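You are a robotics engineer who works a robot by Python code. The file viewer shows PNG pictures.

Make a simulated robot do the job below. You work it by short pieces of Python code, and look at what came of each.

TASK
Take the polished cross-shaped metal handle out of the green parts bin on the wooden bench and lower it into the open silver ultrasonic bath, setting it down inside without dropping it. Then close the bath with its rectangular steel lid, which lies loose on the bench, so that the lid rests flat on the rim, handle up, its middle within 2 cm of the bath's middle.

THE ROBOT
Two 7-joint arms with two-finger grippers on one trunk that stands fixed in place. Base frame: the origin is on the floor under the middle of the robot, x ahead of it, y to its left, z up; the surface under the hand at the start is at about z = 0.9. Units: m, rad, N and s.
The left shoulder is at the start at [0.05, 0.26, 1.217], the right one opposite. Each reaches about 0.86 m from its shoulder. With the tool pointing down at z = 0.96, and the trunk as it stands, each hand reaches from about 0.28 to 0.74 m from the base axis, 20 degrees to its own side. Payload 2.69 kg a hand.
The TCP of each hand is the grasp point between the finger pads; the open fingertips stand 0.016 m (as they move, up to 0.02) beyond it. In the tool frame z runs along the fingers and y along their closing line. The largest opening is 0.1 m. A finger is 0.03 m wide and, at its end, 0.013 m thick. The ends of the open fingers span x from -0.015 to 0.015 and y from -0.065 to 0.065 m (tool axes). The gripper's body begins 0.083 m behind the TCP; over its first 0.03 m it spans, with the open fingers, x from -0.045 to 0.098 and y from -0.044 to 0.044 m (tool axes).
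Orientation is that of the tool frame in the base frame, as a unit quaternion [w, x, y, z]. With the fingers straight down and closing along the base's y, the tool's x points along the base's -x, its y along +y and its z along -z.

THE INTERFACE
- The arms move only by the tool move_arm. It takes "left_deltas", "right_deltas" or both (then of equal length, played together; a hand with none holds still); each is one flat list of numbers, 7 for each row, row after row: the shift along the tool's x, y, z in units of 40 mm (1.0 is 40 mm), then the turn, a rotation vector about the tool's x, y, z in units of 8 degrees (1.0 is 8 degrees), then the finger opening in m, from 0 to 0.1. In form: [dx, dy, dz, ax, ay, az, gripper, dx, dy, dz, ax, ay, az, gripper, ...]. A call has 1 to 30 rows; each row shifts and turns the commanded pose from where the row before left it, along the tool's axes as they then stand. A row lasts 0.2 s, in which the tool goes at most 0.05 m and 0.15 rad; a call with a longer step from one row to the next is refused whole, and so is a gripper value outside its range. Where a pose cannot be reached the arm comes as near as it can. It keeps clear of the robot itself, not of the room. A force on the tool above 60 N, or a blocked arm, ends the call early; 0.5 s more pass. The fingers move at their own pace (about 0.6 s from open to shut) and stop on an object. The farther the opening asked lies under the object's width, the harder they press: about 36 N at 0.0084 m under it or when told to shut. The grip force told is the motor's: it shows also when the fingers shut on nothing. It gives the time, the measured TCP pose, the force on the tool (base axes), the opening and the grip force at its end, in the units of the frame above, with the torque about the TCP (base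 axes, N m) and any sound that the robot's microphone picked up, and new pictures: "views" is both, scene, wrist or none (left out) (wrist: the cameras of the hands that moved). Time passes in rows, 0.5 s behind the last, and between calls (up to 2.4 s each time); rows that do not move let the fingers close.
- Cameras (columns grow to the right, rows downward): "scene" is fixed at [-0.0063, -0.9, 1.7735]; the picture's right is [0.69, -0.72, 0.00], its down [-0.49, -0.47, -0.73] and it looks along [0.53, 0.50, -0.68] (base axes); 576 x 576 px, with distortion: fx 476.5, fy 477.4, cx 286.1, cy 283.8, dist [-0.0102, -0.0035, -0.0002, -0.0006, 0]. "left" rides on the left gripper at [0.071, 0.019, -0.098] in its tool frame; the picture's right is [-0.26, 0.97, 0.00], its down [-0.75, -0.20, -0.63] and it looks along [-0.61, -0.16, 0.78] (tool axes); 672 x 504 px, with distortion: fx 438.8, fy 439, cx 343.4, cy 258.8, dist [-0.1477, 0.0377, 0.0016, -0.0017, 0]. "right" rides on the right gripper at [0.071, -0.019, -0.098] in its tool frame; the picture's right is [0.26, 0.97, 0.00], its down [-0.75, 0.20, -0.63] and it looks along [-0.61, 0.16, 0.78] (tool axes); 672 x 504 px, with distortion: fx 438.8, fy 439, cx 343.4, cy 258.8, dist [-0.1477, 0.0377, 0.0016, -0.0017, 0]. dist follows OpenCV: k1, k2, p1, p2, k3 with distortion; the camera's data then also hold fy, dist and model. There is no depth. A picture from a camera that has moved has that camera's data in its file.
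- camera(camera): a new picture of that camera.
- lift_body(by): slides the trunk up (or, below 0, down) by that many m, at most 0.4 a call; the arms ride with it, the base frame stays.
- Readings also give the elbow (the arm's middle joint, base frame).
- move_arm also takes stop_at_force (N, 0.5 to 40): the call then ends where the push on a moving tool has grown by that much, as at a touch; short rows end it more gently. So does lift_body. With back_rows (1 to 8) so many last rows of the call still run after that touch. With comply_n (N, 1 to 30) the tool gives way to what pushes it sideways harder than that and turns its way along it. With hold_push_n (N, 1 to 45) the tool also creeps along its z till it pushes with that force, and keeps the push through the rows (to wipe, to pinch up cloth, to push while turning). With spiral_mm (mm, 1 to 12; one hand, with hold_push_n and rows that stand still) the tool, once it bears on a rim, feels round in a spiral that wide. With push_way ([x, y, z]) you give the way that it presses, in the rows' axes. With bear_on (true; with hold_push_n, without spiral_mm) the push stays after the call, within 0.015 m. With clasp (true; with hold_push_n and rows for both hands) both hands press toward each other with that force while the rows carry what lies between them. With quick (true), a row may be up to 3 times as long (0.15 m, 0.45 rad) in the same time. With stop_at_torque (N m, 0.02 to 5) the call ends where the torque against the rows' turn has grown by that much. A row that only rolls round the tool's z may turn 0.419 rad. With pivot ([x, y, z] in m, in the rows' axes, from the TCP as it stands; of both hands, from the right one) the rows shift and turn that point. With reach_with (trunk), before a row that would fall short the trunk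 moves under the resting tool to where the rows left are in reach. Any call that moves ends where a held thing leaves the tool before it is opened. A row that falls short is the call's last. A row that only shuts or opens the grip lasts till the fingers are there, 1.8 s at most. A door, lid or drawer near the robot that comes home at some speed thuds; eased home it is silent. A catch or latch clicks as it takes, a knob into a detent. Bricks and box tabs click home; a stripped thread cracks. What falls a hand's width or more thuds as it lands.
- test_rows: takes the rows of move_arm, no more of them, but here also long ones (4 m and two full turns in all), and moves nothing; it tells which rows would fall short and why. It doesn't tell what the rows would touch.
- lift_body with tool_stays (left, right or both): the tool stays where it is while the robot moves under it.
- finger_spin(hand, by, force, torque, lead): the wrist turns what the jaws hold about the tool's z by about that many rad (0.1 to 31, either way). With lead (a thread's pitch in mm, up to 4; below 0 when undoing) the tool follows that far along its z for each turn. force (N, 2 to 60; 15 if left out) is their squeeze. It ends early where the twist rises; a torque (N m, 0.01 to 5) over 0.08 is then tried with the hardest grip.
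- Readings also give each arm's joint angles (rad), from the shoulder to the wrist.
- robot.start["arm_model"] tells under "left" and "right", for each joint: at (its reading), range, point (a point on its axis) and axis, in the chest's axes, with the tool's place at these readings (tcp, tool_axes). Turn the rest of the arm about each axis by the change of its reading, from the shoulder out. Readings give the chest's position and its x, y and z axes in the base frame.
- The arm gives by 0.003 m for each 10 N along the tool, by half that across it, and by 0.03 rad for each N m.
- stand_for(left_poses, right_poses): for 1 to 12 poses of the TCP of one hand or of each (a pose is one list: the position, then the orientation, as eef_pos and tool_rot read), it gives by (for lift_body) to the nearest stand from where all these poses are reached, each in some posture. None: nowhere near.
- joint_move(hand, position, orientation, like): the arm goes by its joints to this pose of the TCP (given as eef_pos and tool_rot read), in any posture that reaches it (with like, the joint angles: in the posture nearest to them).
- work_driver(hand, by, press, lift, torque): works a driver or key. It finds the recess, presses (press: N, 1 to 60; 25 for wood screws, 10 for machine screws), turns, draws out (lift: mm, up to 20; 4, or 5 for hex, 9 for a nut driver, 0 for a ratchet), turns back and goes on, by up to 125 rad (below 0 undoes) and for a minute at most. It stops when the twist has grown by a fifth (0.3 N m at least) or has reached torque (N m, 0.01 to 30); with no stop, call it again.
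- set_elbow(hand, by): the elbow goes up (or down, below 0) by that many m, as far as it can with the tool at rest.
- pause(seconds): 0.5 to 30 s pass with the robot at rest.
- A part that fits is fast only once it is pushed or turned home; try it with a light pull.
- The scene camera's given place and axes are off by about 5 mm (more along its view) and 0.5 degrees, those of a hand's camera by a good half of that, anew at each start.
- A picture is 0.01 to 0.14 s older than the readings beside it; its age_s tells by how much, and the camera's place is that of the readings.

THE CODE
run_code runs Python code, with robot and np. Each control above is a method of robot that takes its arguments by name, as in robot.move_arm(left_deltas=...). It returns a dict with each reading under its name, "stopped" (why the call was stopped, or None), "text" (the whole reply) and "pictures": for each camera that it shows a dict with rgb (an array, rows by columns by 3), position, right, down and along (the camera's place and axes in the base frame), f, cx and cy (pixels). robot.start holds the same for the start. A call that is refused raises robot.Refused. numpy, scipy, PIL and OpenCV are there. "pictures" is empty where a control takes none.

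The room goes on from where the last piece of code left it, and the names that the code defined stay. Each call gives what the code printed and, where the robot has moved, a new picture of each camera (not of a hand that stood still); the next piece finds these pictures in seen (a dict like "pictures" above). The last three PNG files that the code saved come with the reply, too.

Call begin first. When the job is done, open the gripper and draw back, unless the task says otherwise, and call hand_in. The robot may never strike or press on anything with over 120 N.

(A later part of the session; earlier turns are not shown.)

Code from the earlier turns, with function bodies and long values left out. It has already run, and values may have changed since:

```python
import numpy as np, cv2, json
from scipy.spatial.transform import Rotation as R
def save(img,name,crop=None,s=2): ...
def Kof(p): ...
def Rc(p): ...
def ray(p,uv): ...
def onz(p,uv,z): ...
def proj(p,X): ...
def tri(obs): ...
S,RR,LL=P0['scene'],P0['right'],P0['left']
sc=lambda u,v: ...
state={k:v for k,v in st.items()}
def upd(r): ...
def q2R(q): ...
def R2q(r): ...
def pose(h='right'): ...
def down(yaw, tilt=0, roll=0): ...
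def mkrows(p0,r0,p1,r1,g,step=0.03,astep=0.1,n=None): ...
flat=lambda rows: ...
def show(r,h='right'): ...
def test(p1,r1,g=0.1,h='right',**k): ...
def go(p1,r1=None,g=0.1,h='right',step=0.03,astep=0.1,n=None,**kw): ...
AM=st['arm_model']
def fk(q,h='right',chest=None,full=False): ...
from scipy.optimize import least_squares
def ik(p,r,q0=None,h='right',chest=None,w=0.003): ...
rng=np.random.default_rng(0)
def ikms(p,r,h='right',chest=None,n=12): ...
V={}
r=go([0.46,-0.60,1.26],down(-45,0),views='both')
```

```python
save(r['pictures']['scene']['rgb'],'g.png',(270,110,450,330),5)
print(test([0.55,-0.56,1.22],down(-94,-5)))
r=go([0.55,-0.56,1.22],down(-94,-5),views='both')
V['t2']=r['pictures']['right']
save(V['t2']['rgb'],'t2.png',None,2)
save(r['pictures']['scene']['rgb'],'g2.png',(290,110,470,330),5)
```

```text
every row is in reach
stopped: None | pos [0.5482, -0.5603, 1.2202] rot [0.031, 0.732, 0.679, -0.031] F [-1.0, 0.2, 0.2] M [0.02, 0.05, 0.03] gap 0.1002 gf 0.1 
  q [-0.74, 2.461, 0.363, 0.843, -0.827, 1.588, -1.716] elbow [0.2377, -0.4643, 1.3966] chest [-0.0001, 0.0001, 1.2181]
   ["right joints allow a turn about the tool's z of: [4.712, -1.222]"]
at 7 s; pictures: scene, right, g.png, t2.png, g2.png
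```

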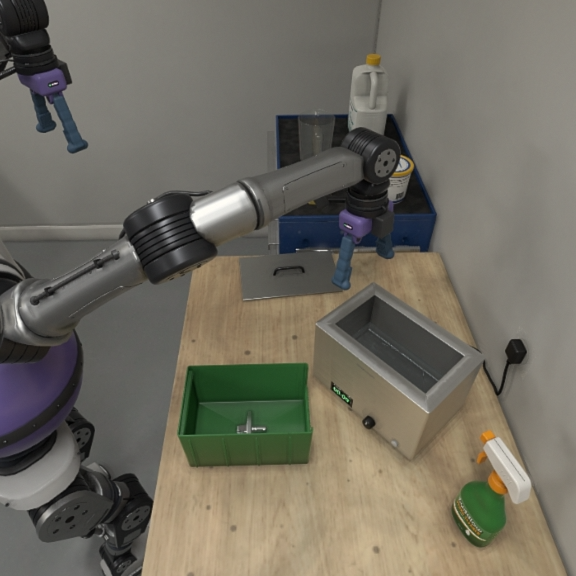

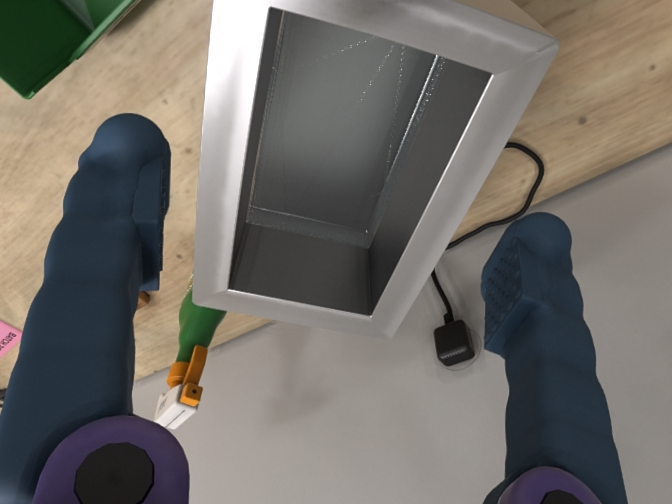

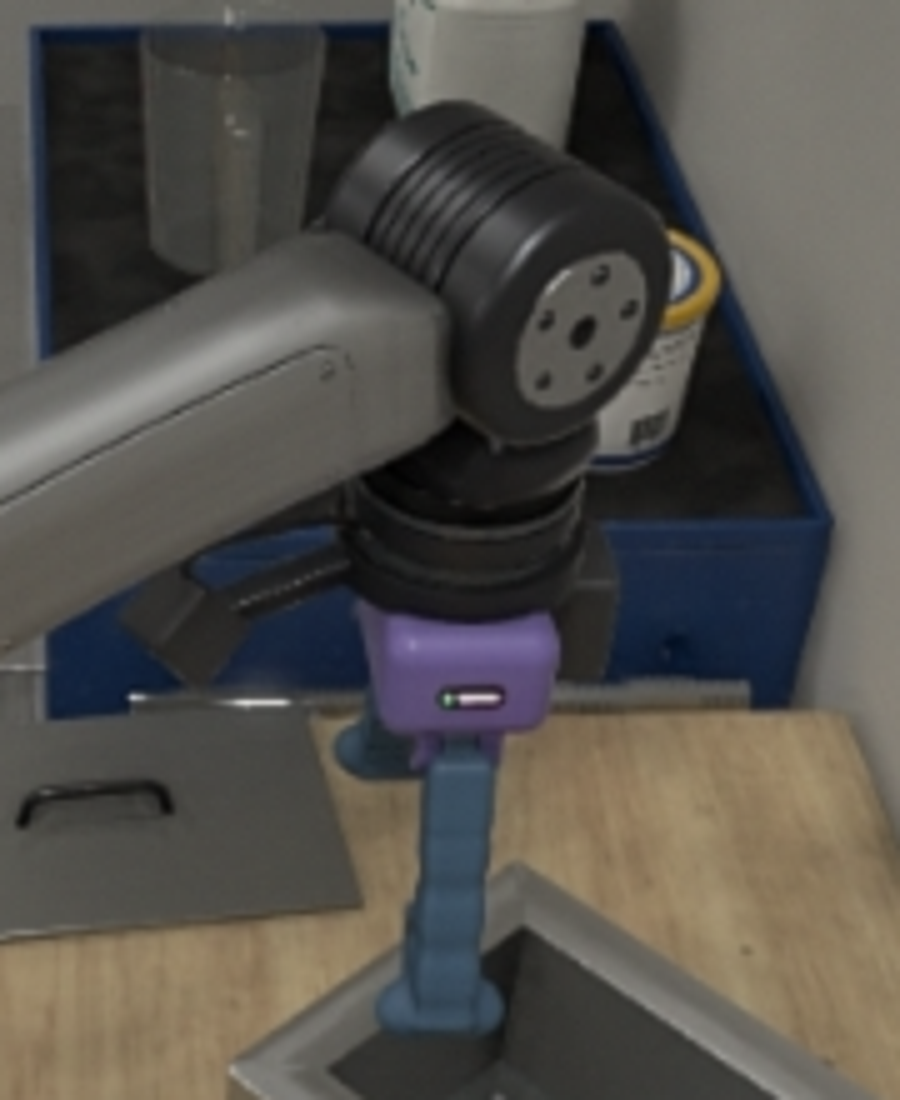

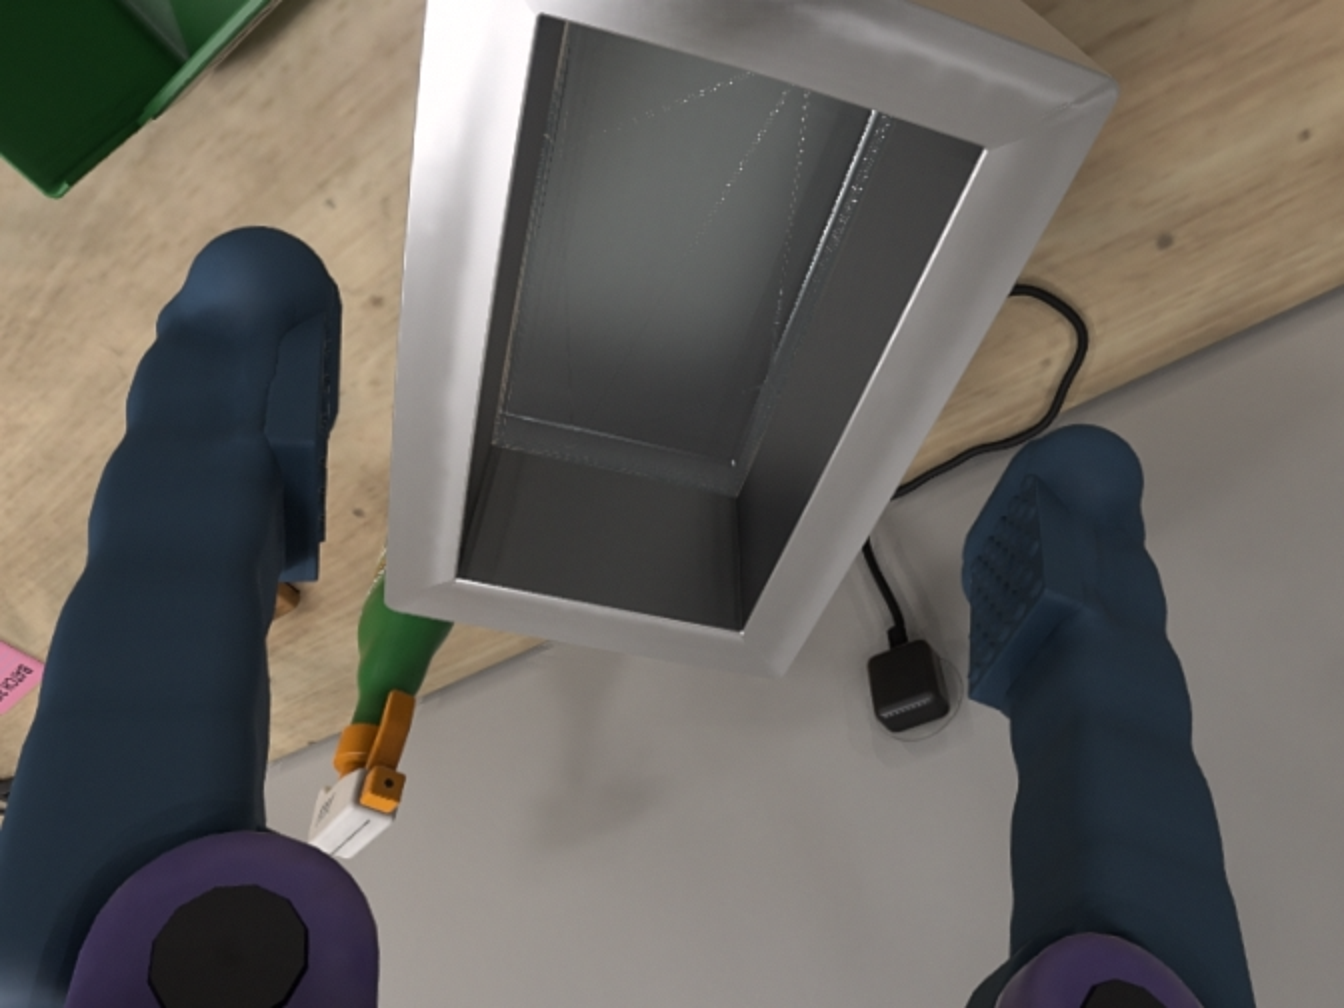

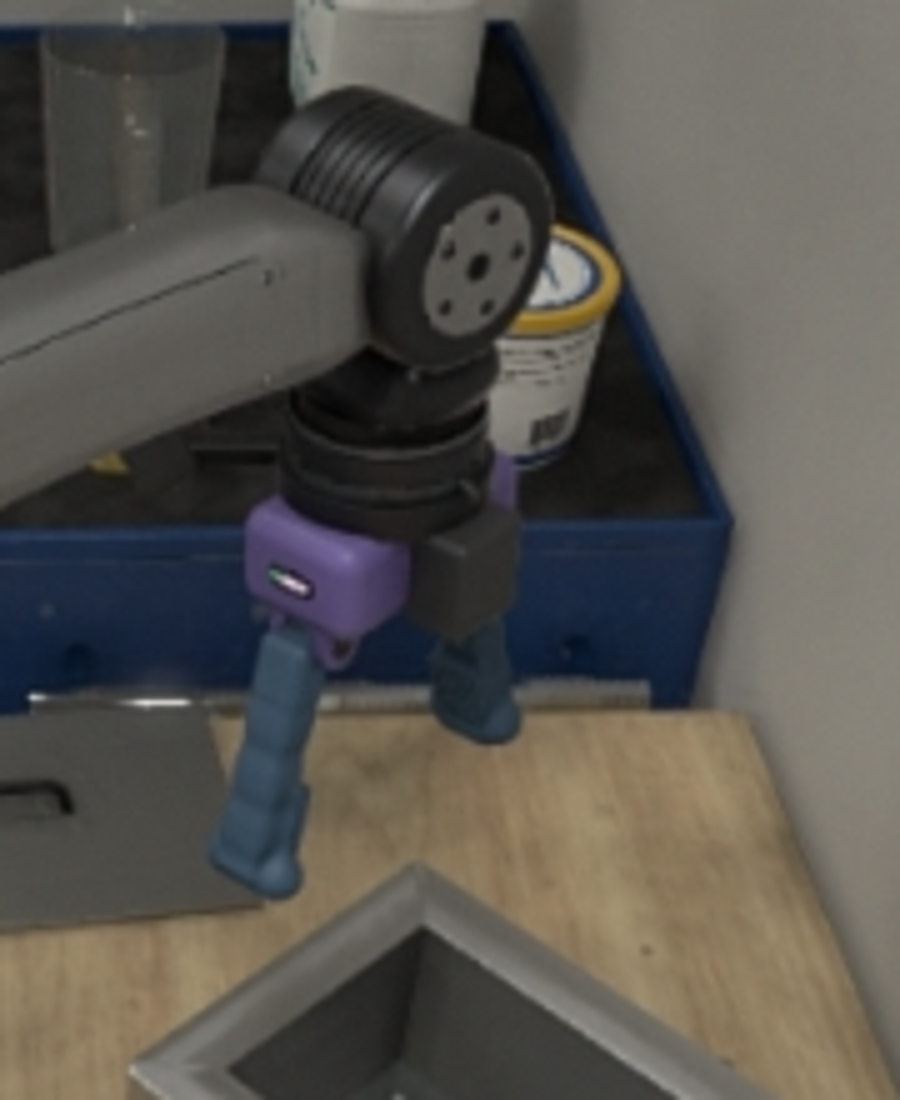

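```python
h2=lambda u,v:((u+.5)/2-.5,(v+.5)/2-.5)
t1,t2,b1=V['t1'],V['t2'],V['b1']
B={}
for n,a,b in [('ia',(911,165),(539,13)),('ib',(1000,448),(983,148)),('ic',(528,616),(743,634)),('id',(364,411),(456,578)),('floor c',(559,473),(734,463)),('water c',(553,501),(738,497)),('oc',(518,666),(781,677))]:
    X,e=tri([(t1,h2(*a)),(t2,h2(*b))]);B[n]=X;print(n,X,np.round(e,4))
print('ia',tri([(t1,h2(911,165)),(t2,h2(539,13)),(b1,h2(832,901))]))
print('oa',tri([(t1,h2(967,49)),(b1,h2(869,840))]))
zf=B['floor c'][2]
print('floor d',onz(t2,h2(505,414),zf),'floor b',onz(t1,h2(927,320),zf))
z=np.mean([B[k][2] for k in('ia','ib','ic','id')])
print(z,onz(t1,h2(967,49),z),onz(t2,h2(1118,84),z),onz(t2,h2(781,677),z),onz(t2,h2(384,607),z))
print('centre',np.mean([B[k] for k in('ia','ib','ic','id')],0))
print('knot',tri([(RR,h2(566,211)),(b1,h2(1019,382))]),tri([(RR,h2(793,158)),(b1,h2(1194,158))]),tri([(RR,h2(462,353)),(b1,h2(912,726))]))
bz=lambda u,v:(255+(u+.5)/8-.5,110+(v+.5)/8-.5)
for n,uv in dict(l=(150,298),r=(815,452),hub=(540,170),stem=(428,638),c=(490,372)).items(): print(n,onz(b1,bz(*uv),0.915))
for n,uv in dict(a=(947,122),b=(735,692),c=(388,632),d=(472,0)).items(): print('bin',n,onz(b1,h2(*uv),1.022))
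print(tri([(RR,h2(150,215)),(b1,h2(730,690))]),tri([(RR,h2(256,130)),(b1,h2(708,537))]))
for n,uv in dict(a=(835,118),b=(708,537),c=(457,486),d=(530,38)).items(): print('binfloor',n,onz(b1,h2(*uv),.906))
```

```text
ia [ 0.5052 -0.5417  1.0764] [0.0013 0.0013]
ib [ 0.626  -0.5518  1.0765] [0.0014 0.0014]
ic [ 0.611  -0.7723  1.0726] [0.0015 0.0015]
id [ 0.4878 -0.7604  1.0737] [0.0013 0.0013]
floor c [ 0.6081 -0.7676  0.9656] [0.0021 0.0021]
water c [ 0.6101 -0.7698  0.9881] [0.0016 0.0016]
oc [ 0.6341 -0.7952  1.0757] [0.0014 0.0014]
ia (array([ 0.505 , -0.5423,  1.0781]), [0.0006931501787428307, 0.0020614555554555815, 0.0014679985400809566])
oa (array([ 0.48  , -0.5146,  1.0777]), [0.001043978278557836, 0.0010439782785578808])
floor d [ 0.4888 -0.7571  0.9656] floor b [ 0.6236 -0.5571  0.9656]
1.074831404167375 [ 0.4813 -0.5132  1.0748] [ 0.6544 -0.5257  1.0748] [ 0.6332 -0.7943  1.0748] [ 0.4567 -0.783   1.0748]
centre [ 0.5575 -0.6565  1.0748]
knot (array([ 0.427 , -0.3618,  0.9003]), [0.0006742270366765157, 0.0006742270366764295]) (array([ 0.3629, -0.2437,  0.9023]), [0.00024693748092363406, 0.0002469374809236078]) (array([ 0.4593, -0.4367,  1.0419]), [0.04534005410531071, 0.04534005410531075])
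l [ 0.2655 -0.538   0.915 ]
r [ 0.32   -0.4829  0.915 ]
hub [ 0.2759 -0.493   0.915 ]
stem [ 0.3162 -0.5331  0.915 ]
c [ 0.2927 -0.5099  0.915 ]
bin a [ 0.2642 -0.3761  1.022 ]
bin b [ 0.4273 -0.542   1.022 ]
bin c [ 0.3258 -0.645   1.022 ]
bin d [ 0.1623 -0.483   1.022 ]
(array([ 0.4237, -0.5433,  1.0256]), [0.0015266680280908264, 0.001526668028090676]) (array([ 0.4157, -0.54  ,  0.9123]), [0.00047535654116500107, 0.0004753565411650032])
binfloor a [ 0.2652 -0.39    0.906 ]
binfloor b [ 0.4187 -0.5411  0.906 ]
binfloor c [ 0.3247 -0.6353  0.906 ]
binfloor d [ 0.1721 -0.4852  0.906 ]
at 7 s; pictures: none, as the robot has not moved
```

```python
print(test([0.42,-0.54,1.22],down(-160,0)))
r=go([0.42,-0.54,1.22],down(-160,0),astep=0.12)
print(test([0.33,-0.547,1.13],down(-225,0)))
r=go([0.33,-0.547,1.13],down(-225,0),astep=0.12,views='both')
V['b2']=r['pictures']['right']
save(V['b2']['rgb'],'b2.png',None,2)
```

```text
every row is in reach
stopped: None | pos [0.4186, -0.5427, 1.2204] rot [0.004, 0.985, 0.173, 0.002] F [0.4, -0.9, -0.6] M [0.01, 0.0, 0.0] gap 0.1002 gf 0.0 
  q [-0.141, 2.327, -0.017, 1.473, -0.81, 1.478, -0.431] elbow [0.1036, -0.5005, 1.4383] chest [-0.0002, 0.0001, 1.218]
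   ["right joints allow a turn about the tool's z of: [3.491, -2.793]"]
every row is in reach
stopped: None | pos [0.3317, -0.5468, 1.1303] rot [-0.005, 0.925, -0.38, -0.004] F [0.5, 0.0, -0.2] M [0.03, -0.01, -0.01] gap 0.1002 gf 0.1 
  q [0.169, 2.321, -0.456, 1.857, -0.869, 1.218, 0.689] elbow [0.0325, -0.507, 1.4351] chest [0.0003, -0.0009, 1.2174]
   ["right joints allow a turn about the tool's z of: [2.443, -3.84]"]
at 12 s; pictures: scene, right, b2.png
```

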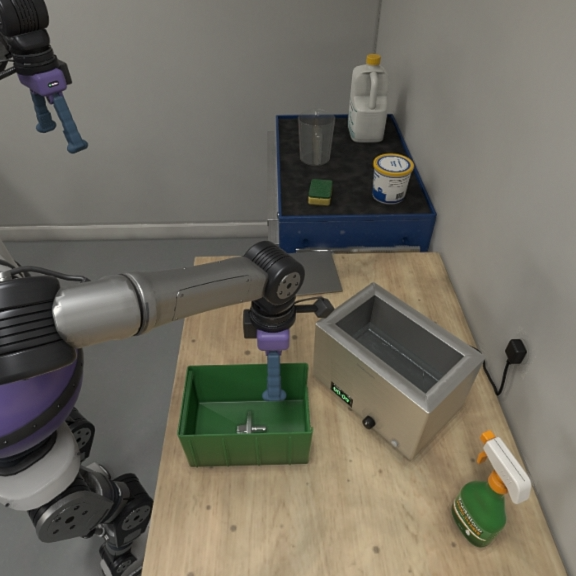

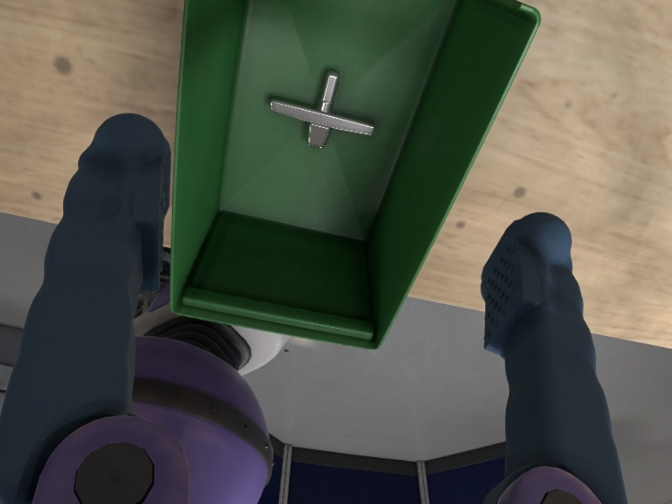

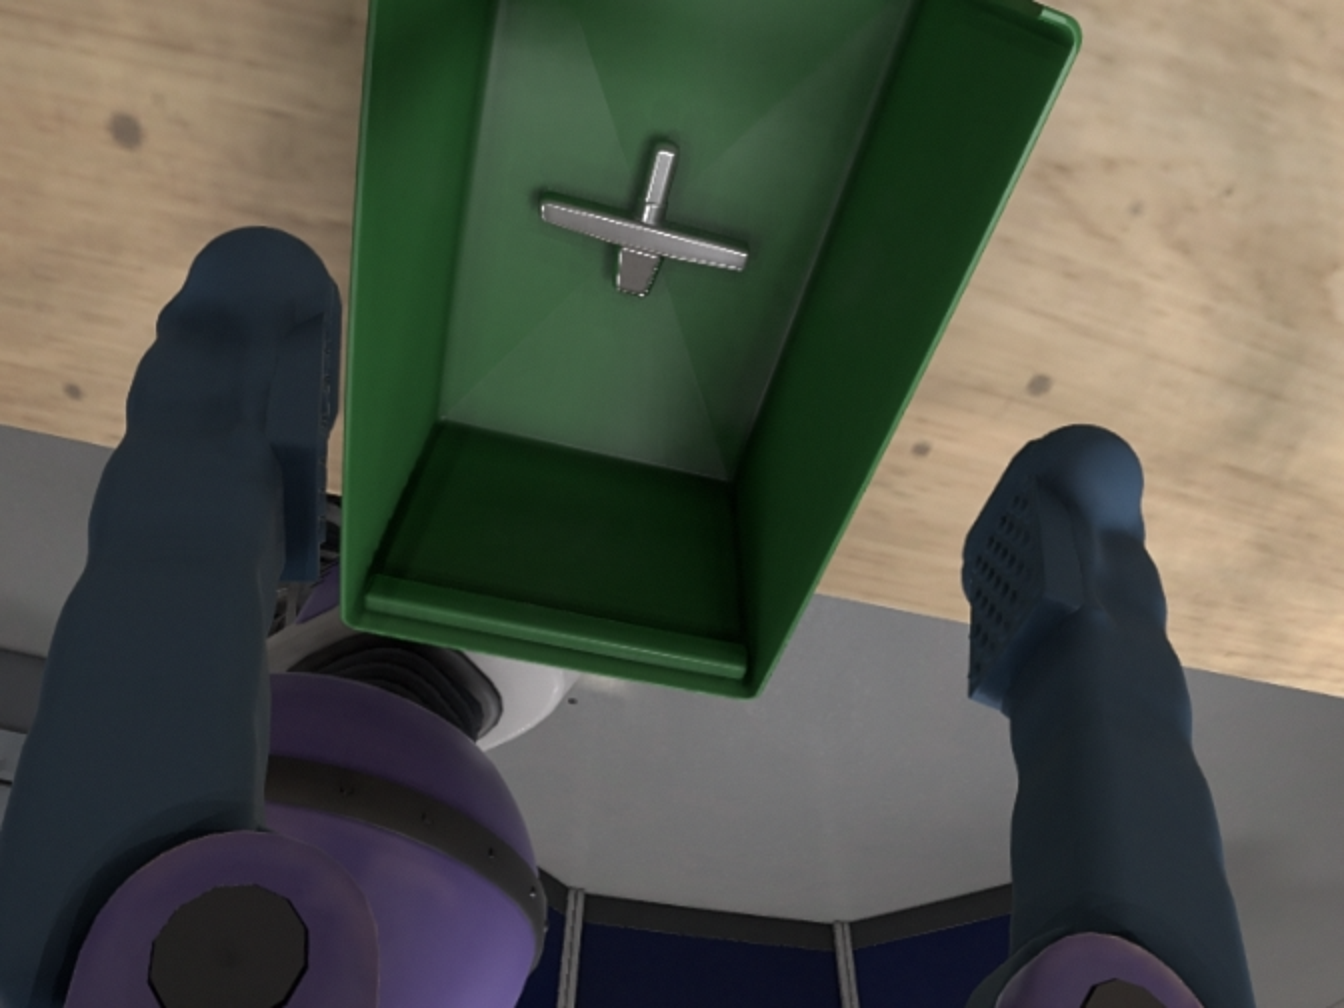

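```python
b2=V['b2']
print('c',tri([(b1,bz(490,372)),(b2,h2(643,237))]))
print('l',tri([(b1,bz(150,298)),(b2,h2(746,260))]))
print('r',tri([(b1,bz(815,452)),(b2,h2(541,211))]))
print('stem',tri([(b1,bz(428,632)),(b2,h2(667,150))]))
print('hub',tri([(b1,bz(540,175)),(b2,h2(633,293))]))
print('bin a',tri([(b1,h2(947,122)),(b2,h2(343,624))]))
print('bin c',tri([(b1,h2(385,633)),(b2,h2(1080,27))]))
r=go([0.297,-0.513,1.02],down(-225,0),g=0.05,step=0.02,views='both')
V['b3']=r['pictures']['right']
save(V['b3']['rgb'],'b3.png',None,2)
```

```text
c (array([ 0.2952, -0.5086,  0.9105]), [0.0025013930152616676, 0.002501393015261752])
l (array([ 0.2676, -0.5375,  0.9091]), [0.0021214964473485346, 0.002121496447348703])
r (array([ 0.323 , -0.4813,  0.9107]), [0.0025524283275203015, 0.0025524283275202902])
stem (array([ 0.3188, -0.5324,  0.9082]), [0.002088939142377678, 0.0020889391423776996])
hub (array([ 0.2781, -0.4925,  0.9107]), [0.001571524095802485, 0.0015715240958024117])
bin a (array([ 0.2658, -0.3744,  1.0228]), [0.00245313377070183, 0.002453133770701789])
bin c (array([ 0.3267, -0.646 ,  1.0203]), [0.001443602761799996, 0.0014436027617999584])
stopped: None | pos [0.2966, -0.5133, 1.0207] rot [-0.001, 0.923, -0.385, 0.003] F [0.3, 0.4, -0.1] M [-0.01, -0.02, 0.0] gap 0.0497 gf 0.0 
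  q [0.11, 2.276, -0.628, 2.121, -1.08, 0.871, 0.885] elbow [0.0445, -0.5198, 1.422] chest [0.0002, -0.0007, 1.2174]
   ["right joints allow a turn about the tool's z of: [2.443, -4.014]"]
at 14 s; pictures: scene, right, b3.png
```

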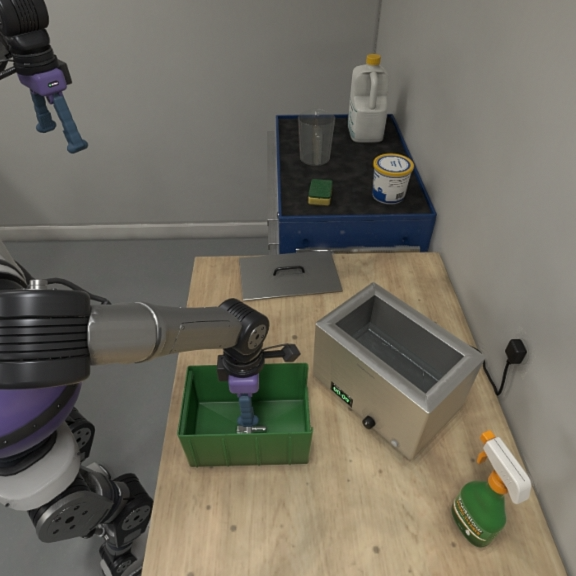

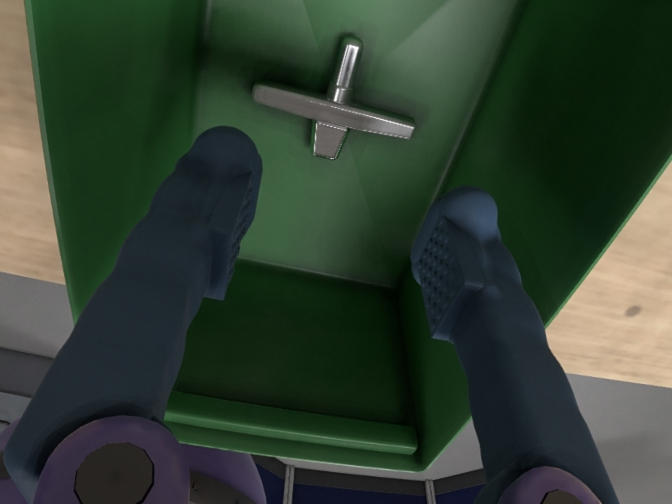

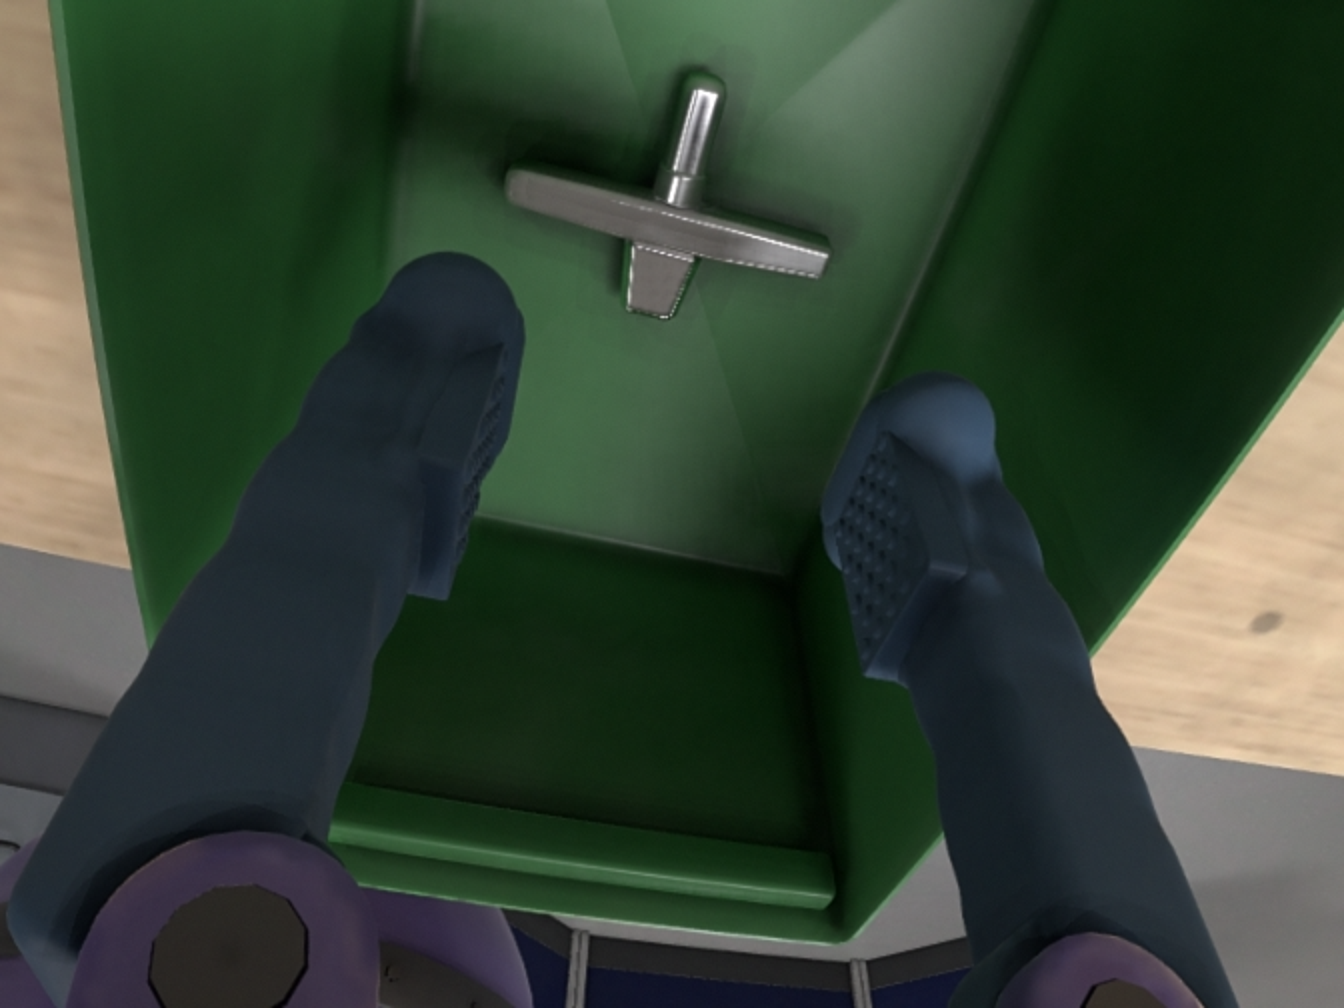

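```python
r=go([0.312,-0.527,0.96],down(-225,0),g=0.05,step=0.012,views='both',stop_at_force=6)
V['b4']=r['pictures']['right']
save(V['b4']['rgb'],'b4.png',(186,80,486,305),4)
save(V['b3']['rgb'],'b3z.png',(236,20,436,170),6)
save(r['pictures']['scene']['rgb'],'s.png',(170,300,330,470),6)
```

```text
stopped: None | pos [0.3112, -0.528, 0.9596] rot [0.004, 0.924, -0.381, 0.0] F [0.3, -0.4, 0.1] M [0.01, 0.02, 0.0] gap 0.0497 gf 0.2 
  q [-0.079, 2.145, -0.571, 2.028, -1.208, 0.794, 0.935] elbow [0.081, -0.5445, 1.385] chest [0.0004, -0.0008, 1.2174]
   ["right joints allow a turn about the tool's z of: [2.618, -4.014]"]
at 17 s; pictures: scene, right, b4.png, b3z.png, s.png
```

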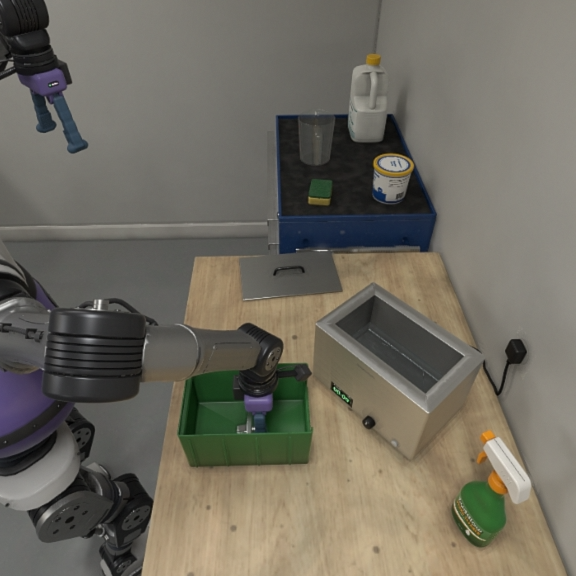

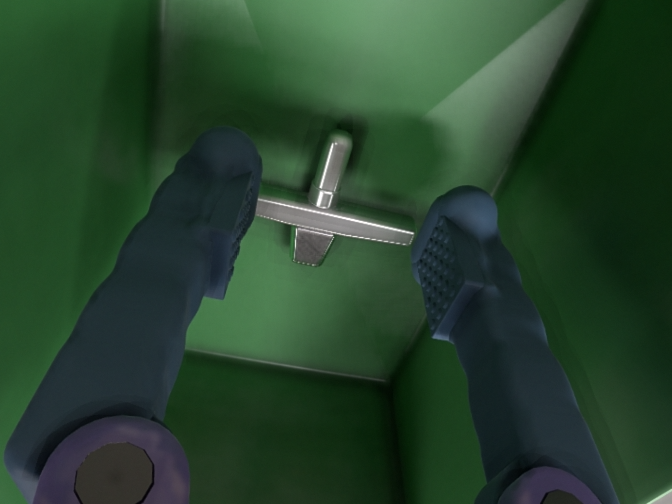

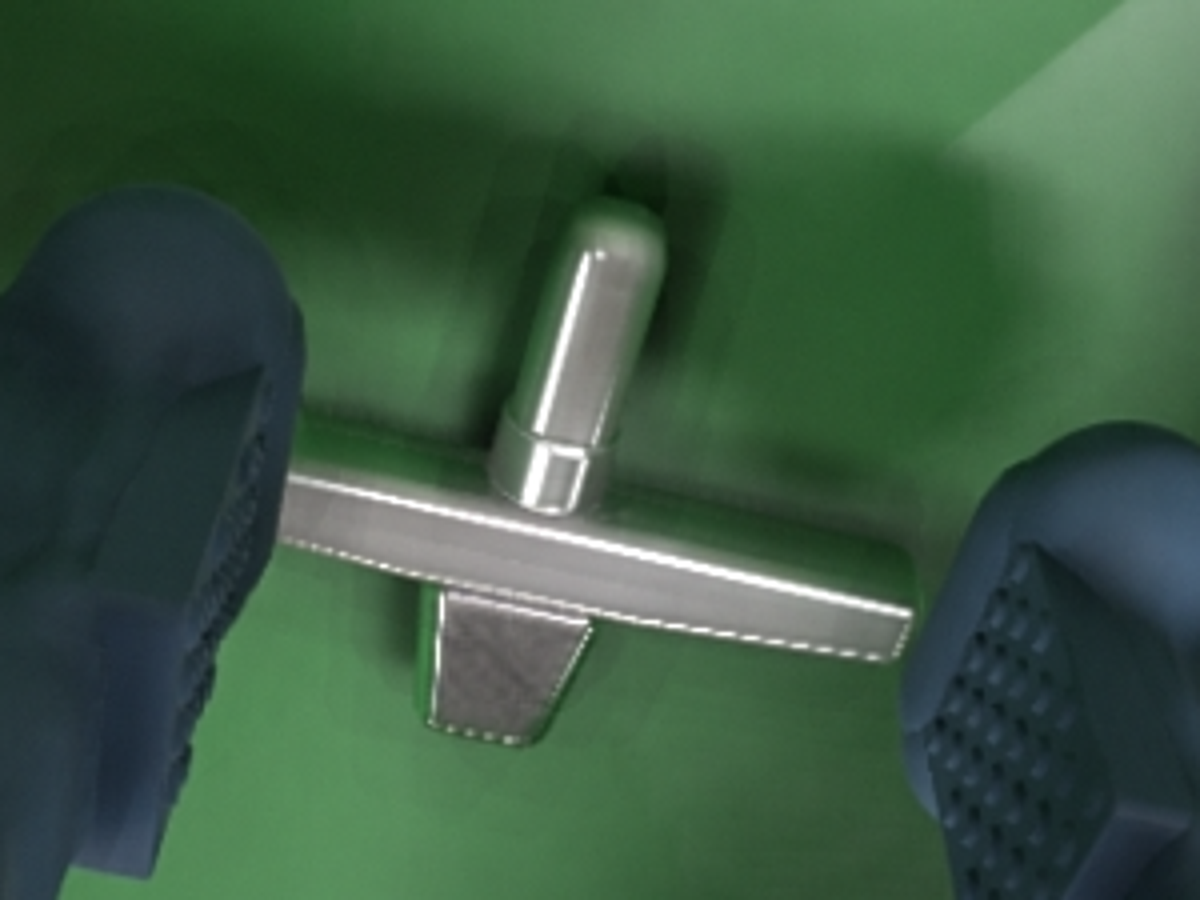

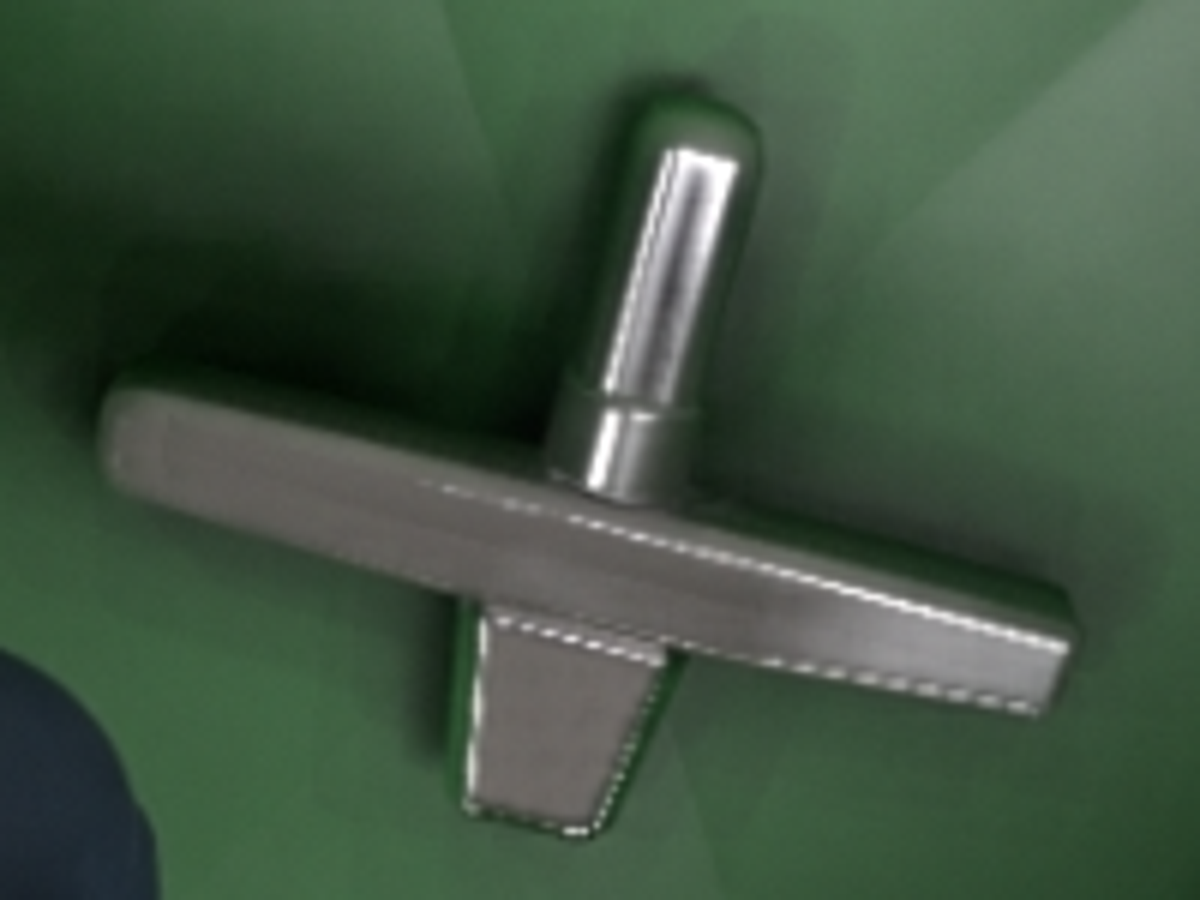

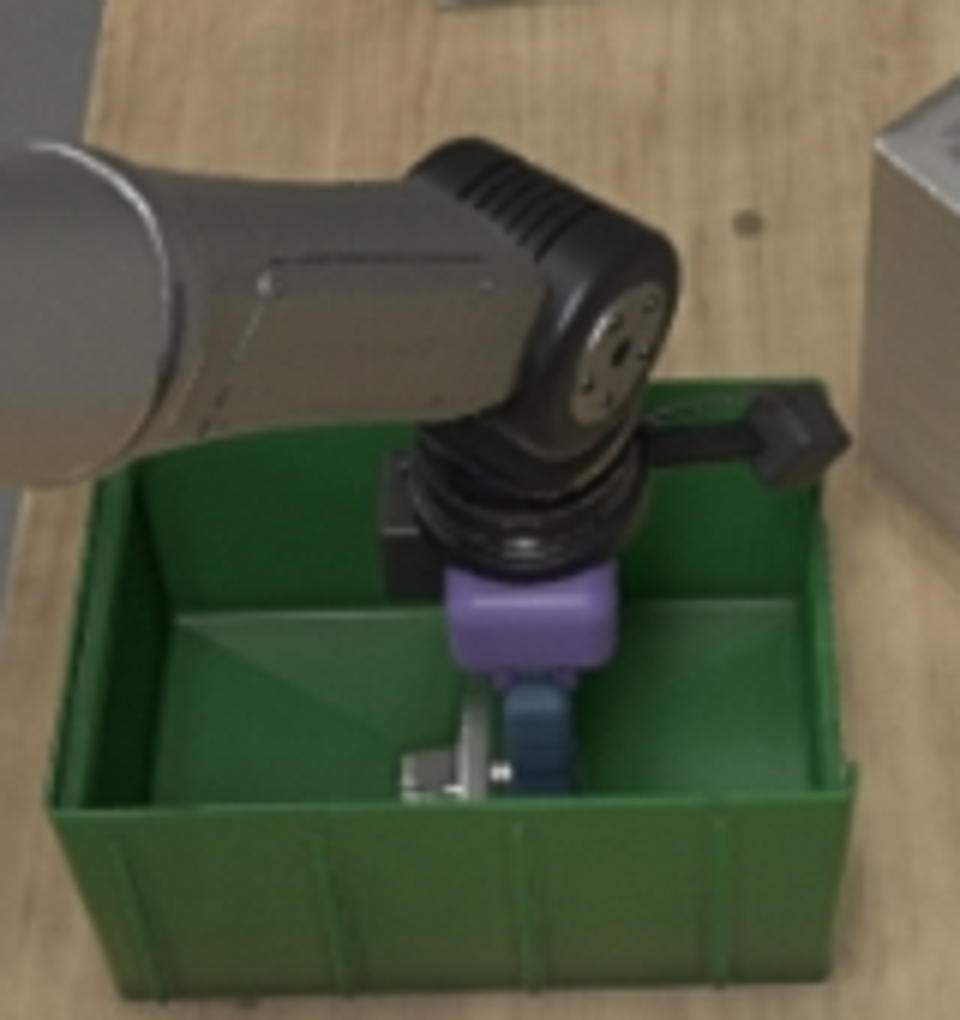

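```python
b3,b4=V['b3'],V['b4']
z3=lambda u,v:(236+(u+.5)/6-.5,20+(v+.5)/6-.5)
z4=lambda u,v:(186+(u+.5)/4-.5,80+(v+.5)/4-.5)
OBS={'k1':[(RR,h2(566,211)),(b1,h2(1019,382)),(b2,h2(126,130))],
'k2':[(RR,h2(793,158)),(b1,h2(1194,158)),(b2,h2(72,391))],
'k3':[(b1,h2(245,165)),(b2,h2(1039,385)),(b3,h2(1266,622))],
'k4':[(b1,h2(337,74)),(b2,h2(921,449))],
'ia':[(t1,h2(911,165)),(t2,h2(539,13)),(b1,h2(832,901))],
'ib':[(t1,h2(1000,448)),(t2,h2(983,148))],
'ic':[(t1,h2(528,616)),(t2,h2(743,634))],
'id':[(t1,h2(364,411)),(t2,h2(456,578))],
'fc':[(t1,h2(559,473)),(t2,h2(734,463))],
'lidA':[(RR,h2(726,411)),(b1,h2(1284,433))],
'lidB':[(RR,h2(453,578)),(t1,h2(1219,309))],
'end1':[(b1,bz(154,300)),(b2,h2(745,261)),(b3,z3(1053,678)),(b4,z4(902,636))],
'end2':[(b1,bz(815,452)),(b2,h2(541,211)),(b3,z3(115,440))],
'hub':[(b1,bz(540,175)),(b2,h2(633,293)),(b3,z3(530,822)),(b4,z4(482,733))],
'stem':[(b1,bz(428,628)),(b2,h2(667,150)),(b3,z3(703,153)),(b4,z4(612,252))],
'collar':[(b1,bz(468,478)),(b2,h2(652,205)),(b3,z3(635,408)),(b4,z4(567,443))],
'mid':[(b1,bz(490,375)),(b2,h2(643,237)),(b3,z3(592,570)),(b4,z4(530,560))],
}
def corr(p,x):
    q=dict(p);M=Rc(p);q['position']=np.array(p['position'])+M@x[3:6];M2=M@R.from_rotvec(x[:3]).as_matrix()
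    q['right'],q['down'],q['along']=M2.T;return q
def BA(OBS):
    names=list(OBS);X0=np.array([tri(OBS[n])[0] for n in names])
    def f(v):
        x=v[:6];X=v[6:].reshape(-1,3);e=[]
        for n,Xi in zip(names,X):
            for p,uv in OBS[n]: e+=list(proj(corr(p,x),Xi)[0]-uv)
        return np.r_[np.array(e)/0.7,x[:3]/0.006,x[3:]/0.003]
    s=least_squares(f,np.r_[np.zeros(6),X0.ravel()],loss='soft_l1',x_scale=0.001)
    print('rms',np.sqrt(np.mean(f(s.x)[:-6]**2))*.7,'x',s.x[:6])
    return s.x[:6],dict(zip(names,s.x[6:].reshape(-1,3)))
xc,PT=BA(OBS)
for n in PT: print(n,PT[n])
C=lambda p:corr(p,xc)
d=PT['stem']-PT['hub'];print(np.degrees(np.arctan2(d[1],d[0])),np.linalg.norm(d));d=PT['end2']-PT['end1'];print(np.degrees(np.arctan2(d[1],d[0])),np.linalg.norm(d))
print('binfloor',tri([(C(b1),h2(835,118)),(C(b2),h2(441,420))]),tri([(C(b2),h2(732,480)),(C(b3),h2(787,577)),(C(b4),(389,382))]))
print('stem w',np.linalg.norm(onz(C(b4),z4(540,340),.909)-onz(C(b4),z4(640,360),.909)))
print('bar side',onz(C(b4),z4(905,552),.905),onz(C(b4),z4(910,612),PT['end1'][2]))
```

```text
rms 5.818354142816367 x [ 0.0053  0.011  -0.0056 -0.0016  0.0057  0.0004]
k1 [ 0.428  -0.3591  0.9059]
k2 [ 0.3637 -0.242   0.906 ]
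k3 [ 0.1565 -0.6008  0.977 ]
k4 [ 0.1443 -0.5641  0.9052]
ia [ 0.5059 -0.5431  1.0831]
ib [ 0.6242 -0.5517  1.0847]
ic [ 0.6122 -0.7683  1.0792]
id [ 0.4915 -0.7587  1.0798]
fc [ 0.6097 -0.7637  0.9731]
lidA [ 0.5379 -0.2281  0.9019]
lidB [ 0.7412 -0.3905  0.9012]
end1 [ 0.2695 -0.5365  0.9219]
end2 [ 0.3225 -0.4823  0.9209]
hub [ 0.2791 -0.4933  0.9212]
stem [ 0.3186 -0.5313  0.9209]
collar [ 0.3046 -0.5181  0.9216]
mid [ 0.2957 -0.509   0.9225]
-43.878439531781424 0.05480171994089266
45.70600222053274 0.07577546498206347
binfloor (array([ 0.2671, -0.3907,  0.9171]), [0.0008799960051376936, 0.0008799960051376908]) (array([ 0.1747, -0.4826,  0.9119]), [8.893978415884217e-05, 0.0001552652851824684, 0.00024400444234562384])
stem w 0.009835250207564459
bar side [ 0.2672 -0.538   0.905 ] [ 0.2718 -0.5381  0.9219]
at 17 s; pictures: none, as the robot has not moved
```

```python
OBS['k3']=OBS['k3'][:2]
xc,PT=BA(OBS)
for n in PT: print(n,PT[n],[np.round(proj(corr(p,xc),PT[n])[0]-uv,1).tolist() for p,uv in OBS[n]])
print(proj(C(b3),PT['k3'])*2,proj(C(b3),PT['k4'])*2)
d=PT['stem']-PT['hub'];print(np.degrees(np.arctan2(d[1],d[0])),np.linalg.norm(d))
print('binfloor',tri([(C(b1),h2(835,118)),(C(b2),h2(441,420))]),tri([(C(b2),h2(732,480)),(C(b3),h2(787,577)),(C(b4),(389,382))]))
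```

```text
rms 0.6112576585831804 x [ 0.0039  0.0103 -0.0048 -0.0014  0.0046  0.0007]
k1 [ 0.4284 -0.359   0.9044] [[-0.3, -0.2], [1.3, -0.0], [0.2, -0.1]]
k2 [ 0.364  -0.2417  0.9047] [[-0.6, 0.1], [0.4, -0.4], [0.1, -0.2]]
k3 [ 0.1514 -0.6225  0.904 ] [[-0.5, 0.1], [-0.5, -0.1]]
k4 [ 0.1439 -0.564   0.9038] [[-0.3, 0.0], [-0.3, -0.1]]
ia [ 0.506  -0.5428  1.0819] [[0.1, -1.8], [0.5, -0.1], [-1.1, 0.9]]
ib [ 0.6244 -0.5515  1.0835] [[0.2, -1.7], [0.2, 0.5]]
ic [ 0.6122 -0.7685  1.0782] [[0.1, -1.3], [0.3, 0.8]]
id [ 0.4913 -0.7587  1.0788] [[0.1, -1.1], [0.3, 1.0]]
fc [ 0.6097 -0.7638  0.9722] [[0.1, -1.5], [0.3, 0.9]]
lidA [ 0.5381 -0.2281  0.9012] [[-0.2, 0.2], [0.0, -0.3]]
lidB [ 0.7412 -0.3909  0.9009] [[-0.0, -0.2], [0.1, 0.1]]
end1 [ 0.2694 -0.5366  0.9203] [[0.3, 0.2], [-0.1, 0.1], [-0.4, 0.6], [0.5, -0.4]]
end2 [ 0.3226 -0.4822  0.919 ] [[-0.1, -0.0], [1.5, -1.0], [-0.6, 0.4]]
hub [ 0.279  -0.4933  0.9196] [[-0.6, 0.0], [-0.4, -0.7], [-0.5, 0.5], [0.4, -0.1]]
stem [ 0.3186 -0.5314  0.9192] [[0.1, 0.6], [-0.0, 0.9], [-1.3, 0.5], [0.9, -0.6]]
collar [ 0.3046 -0.5182  0.9199] [[-0.6, 0.2], [1.3, -0.5], [-0.2, 0.6], [-0.4, -0.1]]
mid [ 0.2957 -0.5091  0.9208] [[0.1, 0.1], [1.1, 0.1], [-0.5, 0.1], [0.0, -0.1]]
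[[1215.5628  441.6578]] [[1047.0413  529.5214]]
-43.90089365732727 0.055036987377869676
binfloor (array([ 0.2671, -0.3904,  0.9156]), [0.0008747743847979141, 0.0008747743847978494]) (array([ 0.1747, -0.4826,  0.9109]), [0.00015913140465522333, 0.00012993961000521366, 0.0002703610995114095])
at 17 s; pictures: none, as the robot has not moved
```

```python
def toolcam(p,pos,rot):
    q=dict(p);Ri=rot.inv()
    q['position']=Ri.apply(p['position']-pos)
    for k in('right','down','along'): q[k]=Ri.apply(p[k])
    return q
TC=toolcam(C(b4),*pose());print(TC['position'],TC['along'])
def sym(uvl,uvr):
    o1,d1=ray(TC,uvl);o2,d2=ray(TC,uvr);M=np.array([1,-1,1]);A=np.zeros((3,3));b=np.zeros(3)
    for o,d in((o1*M,d1*M),(o2,d2)):
        N=np.eye(3)-np.outer(d,d);A+=N;b+=N@o
    X=np.linalg.solve(A,b);return X,np.linalg.norm(np.cross(X-o2,d2))
print('pad tip front',sym(z4(262,368),z4(1030,545)))
print('pad top front',sym(h2(462,465),h2(930,570)))
print('pad top back',sym(h2(447,599),h2(866,675)))
im=np.clip((b4['rgb']/255.)**0.6*255,0,255).astype(np.uint8)
save(im,'f.png',(150,110,540,360),3.4)
```

```text
[ 0.0677 -0.0193 -0.1013] [-0.6023  0.1729  0.7793]
pad tip front (array([0.0085, 0.0279, 0.0048]), np.float64(0.0002992673527379705))
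pad top front (array([ 0.0089,  0.0277, -0.0247]), np.float64(0.00021231352269146005))
pad top back (array([-0.0098,  0.027 , -0.026 ]), np.float64(0.00021449842716143782))
at 17 s; pictures: f.png
```

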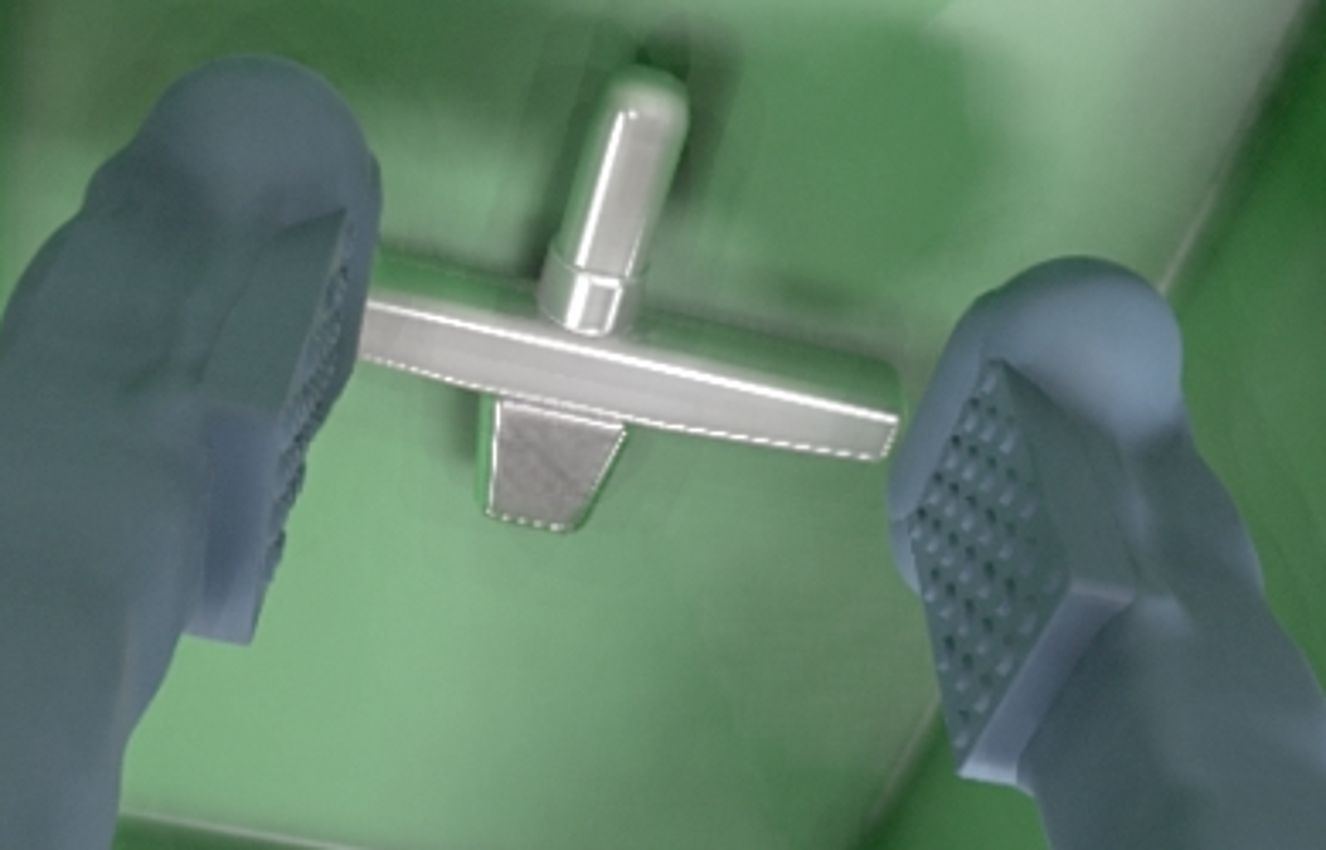

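```python
u=np.array([np.cos(np.radians(-44)),np.sin(np.radians(-44)),0])
G=PT['mid']-0.0225*u
print(G)
r=go([G[0],G[1],0.955],down(-224),g=0.034,step=0.012)
r=go([G[0],G[1],0.942],down(-224),g=0.034,step=0.005,views='both',stop_at_force=5)
V['b5']=r['pictures']['right']
im=V['b5']['rgb'].copy()
p,rr=pose()
for X in [p+[0,0,-0.022]]:
    uv=proj(C(V['b5']),X)[0];cv2.circle(im,(int(uv[0]),int(uv[1])),2,(255,0,0),-1)
save(im,'b5.png',(170,70,510,340),3.5)
```

```text
[ 0.2795 -0.4935  0.9208]
stopped: None | pos [0.28, -0.4917, 0.9543] rot [-0.002, 0.927, -0.376, -0.001] F [0.1, -0.2, -0.3] M [-0.01, 0.01, 0.01] gap 0.0341 gf 0.0 
  q [-0.047, 2.213, -0.648, 2.194, -1.274, 0.688, 1.045] elbow [0.0735, -0.532, 1.4044] chest [0.0004, -0.0008, 1.2174]
   ["right joints allow a turn about the tool's z of: [2.443, -4.014]"]
stopped: None | pos [0.2797, -0.4943, 0.9439] rot [0.002, 0.928, -0.373, 0.0] F [0.3, 0.0, 0.3] M [0.01, -0.03, 0.0] gap 0.0341 gf 0.0 
  q [-0.091, 2.19, -0.635, 2.182, -1.321, 0.67, 1.07] elbow [0.0832, -0.5346, 1.3971] chest [0.0004, -0.0005, 1.2174]
   ["right joints allow a turn about the tool's z of: [2.618, -4.014]"]
at 19 s; pictures: scene, right, b5.png
```

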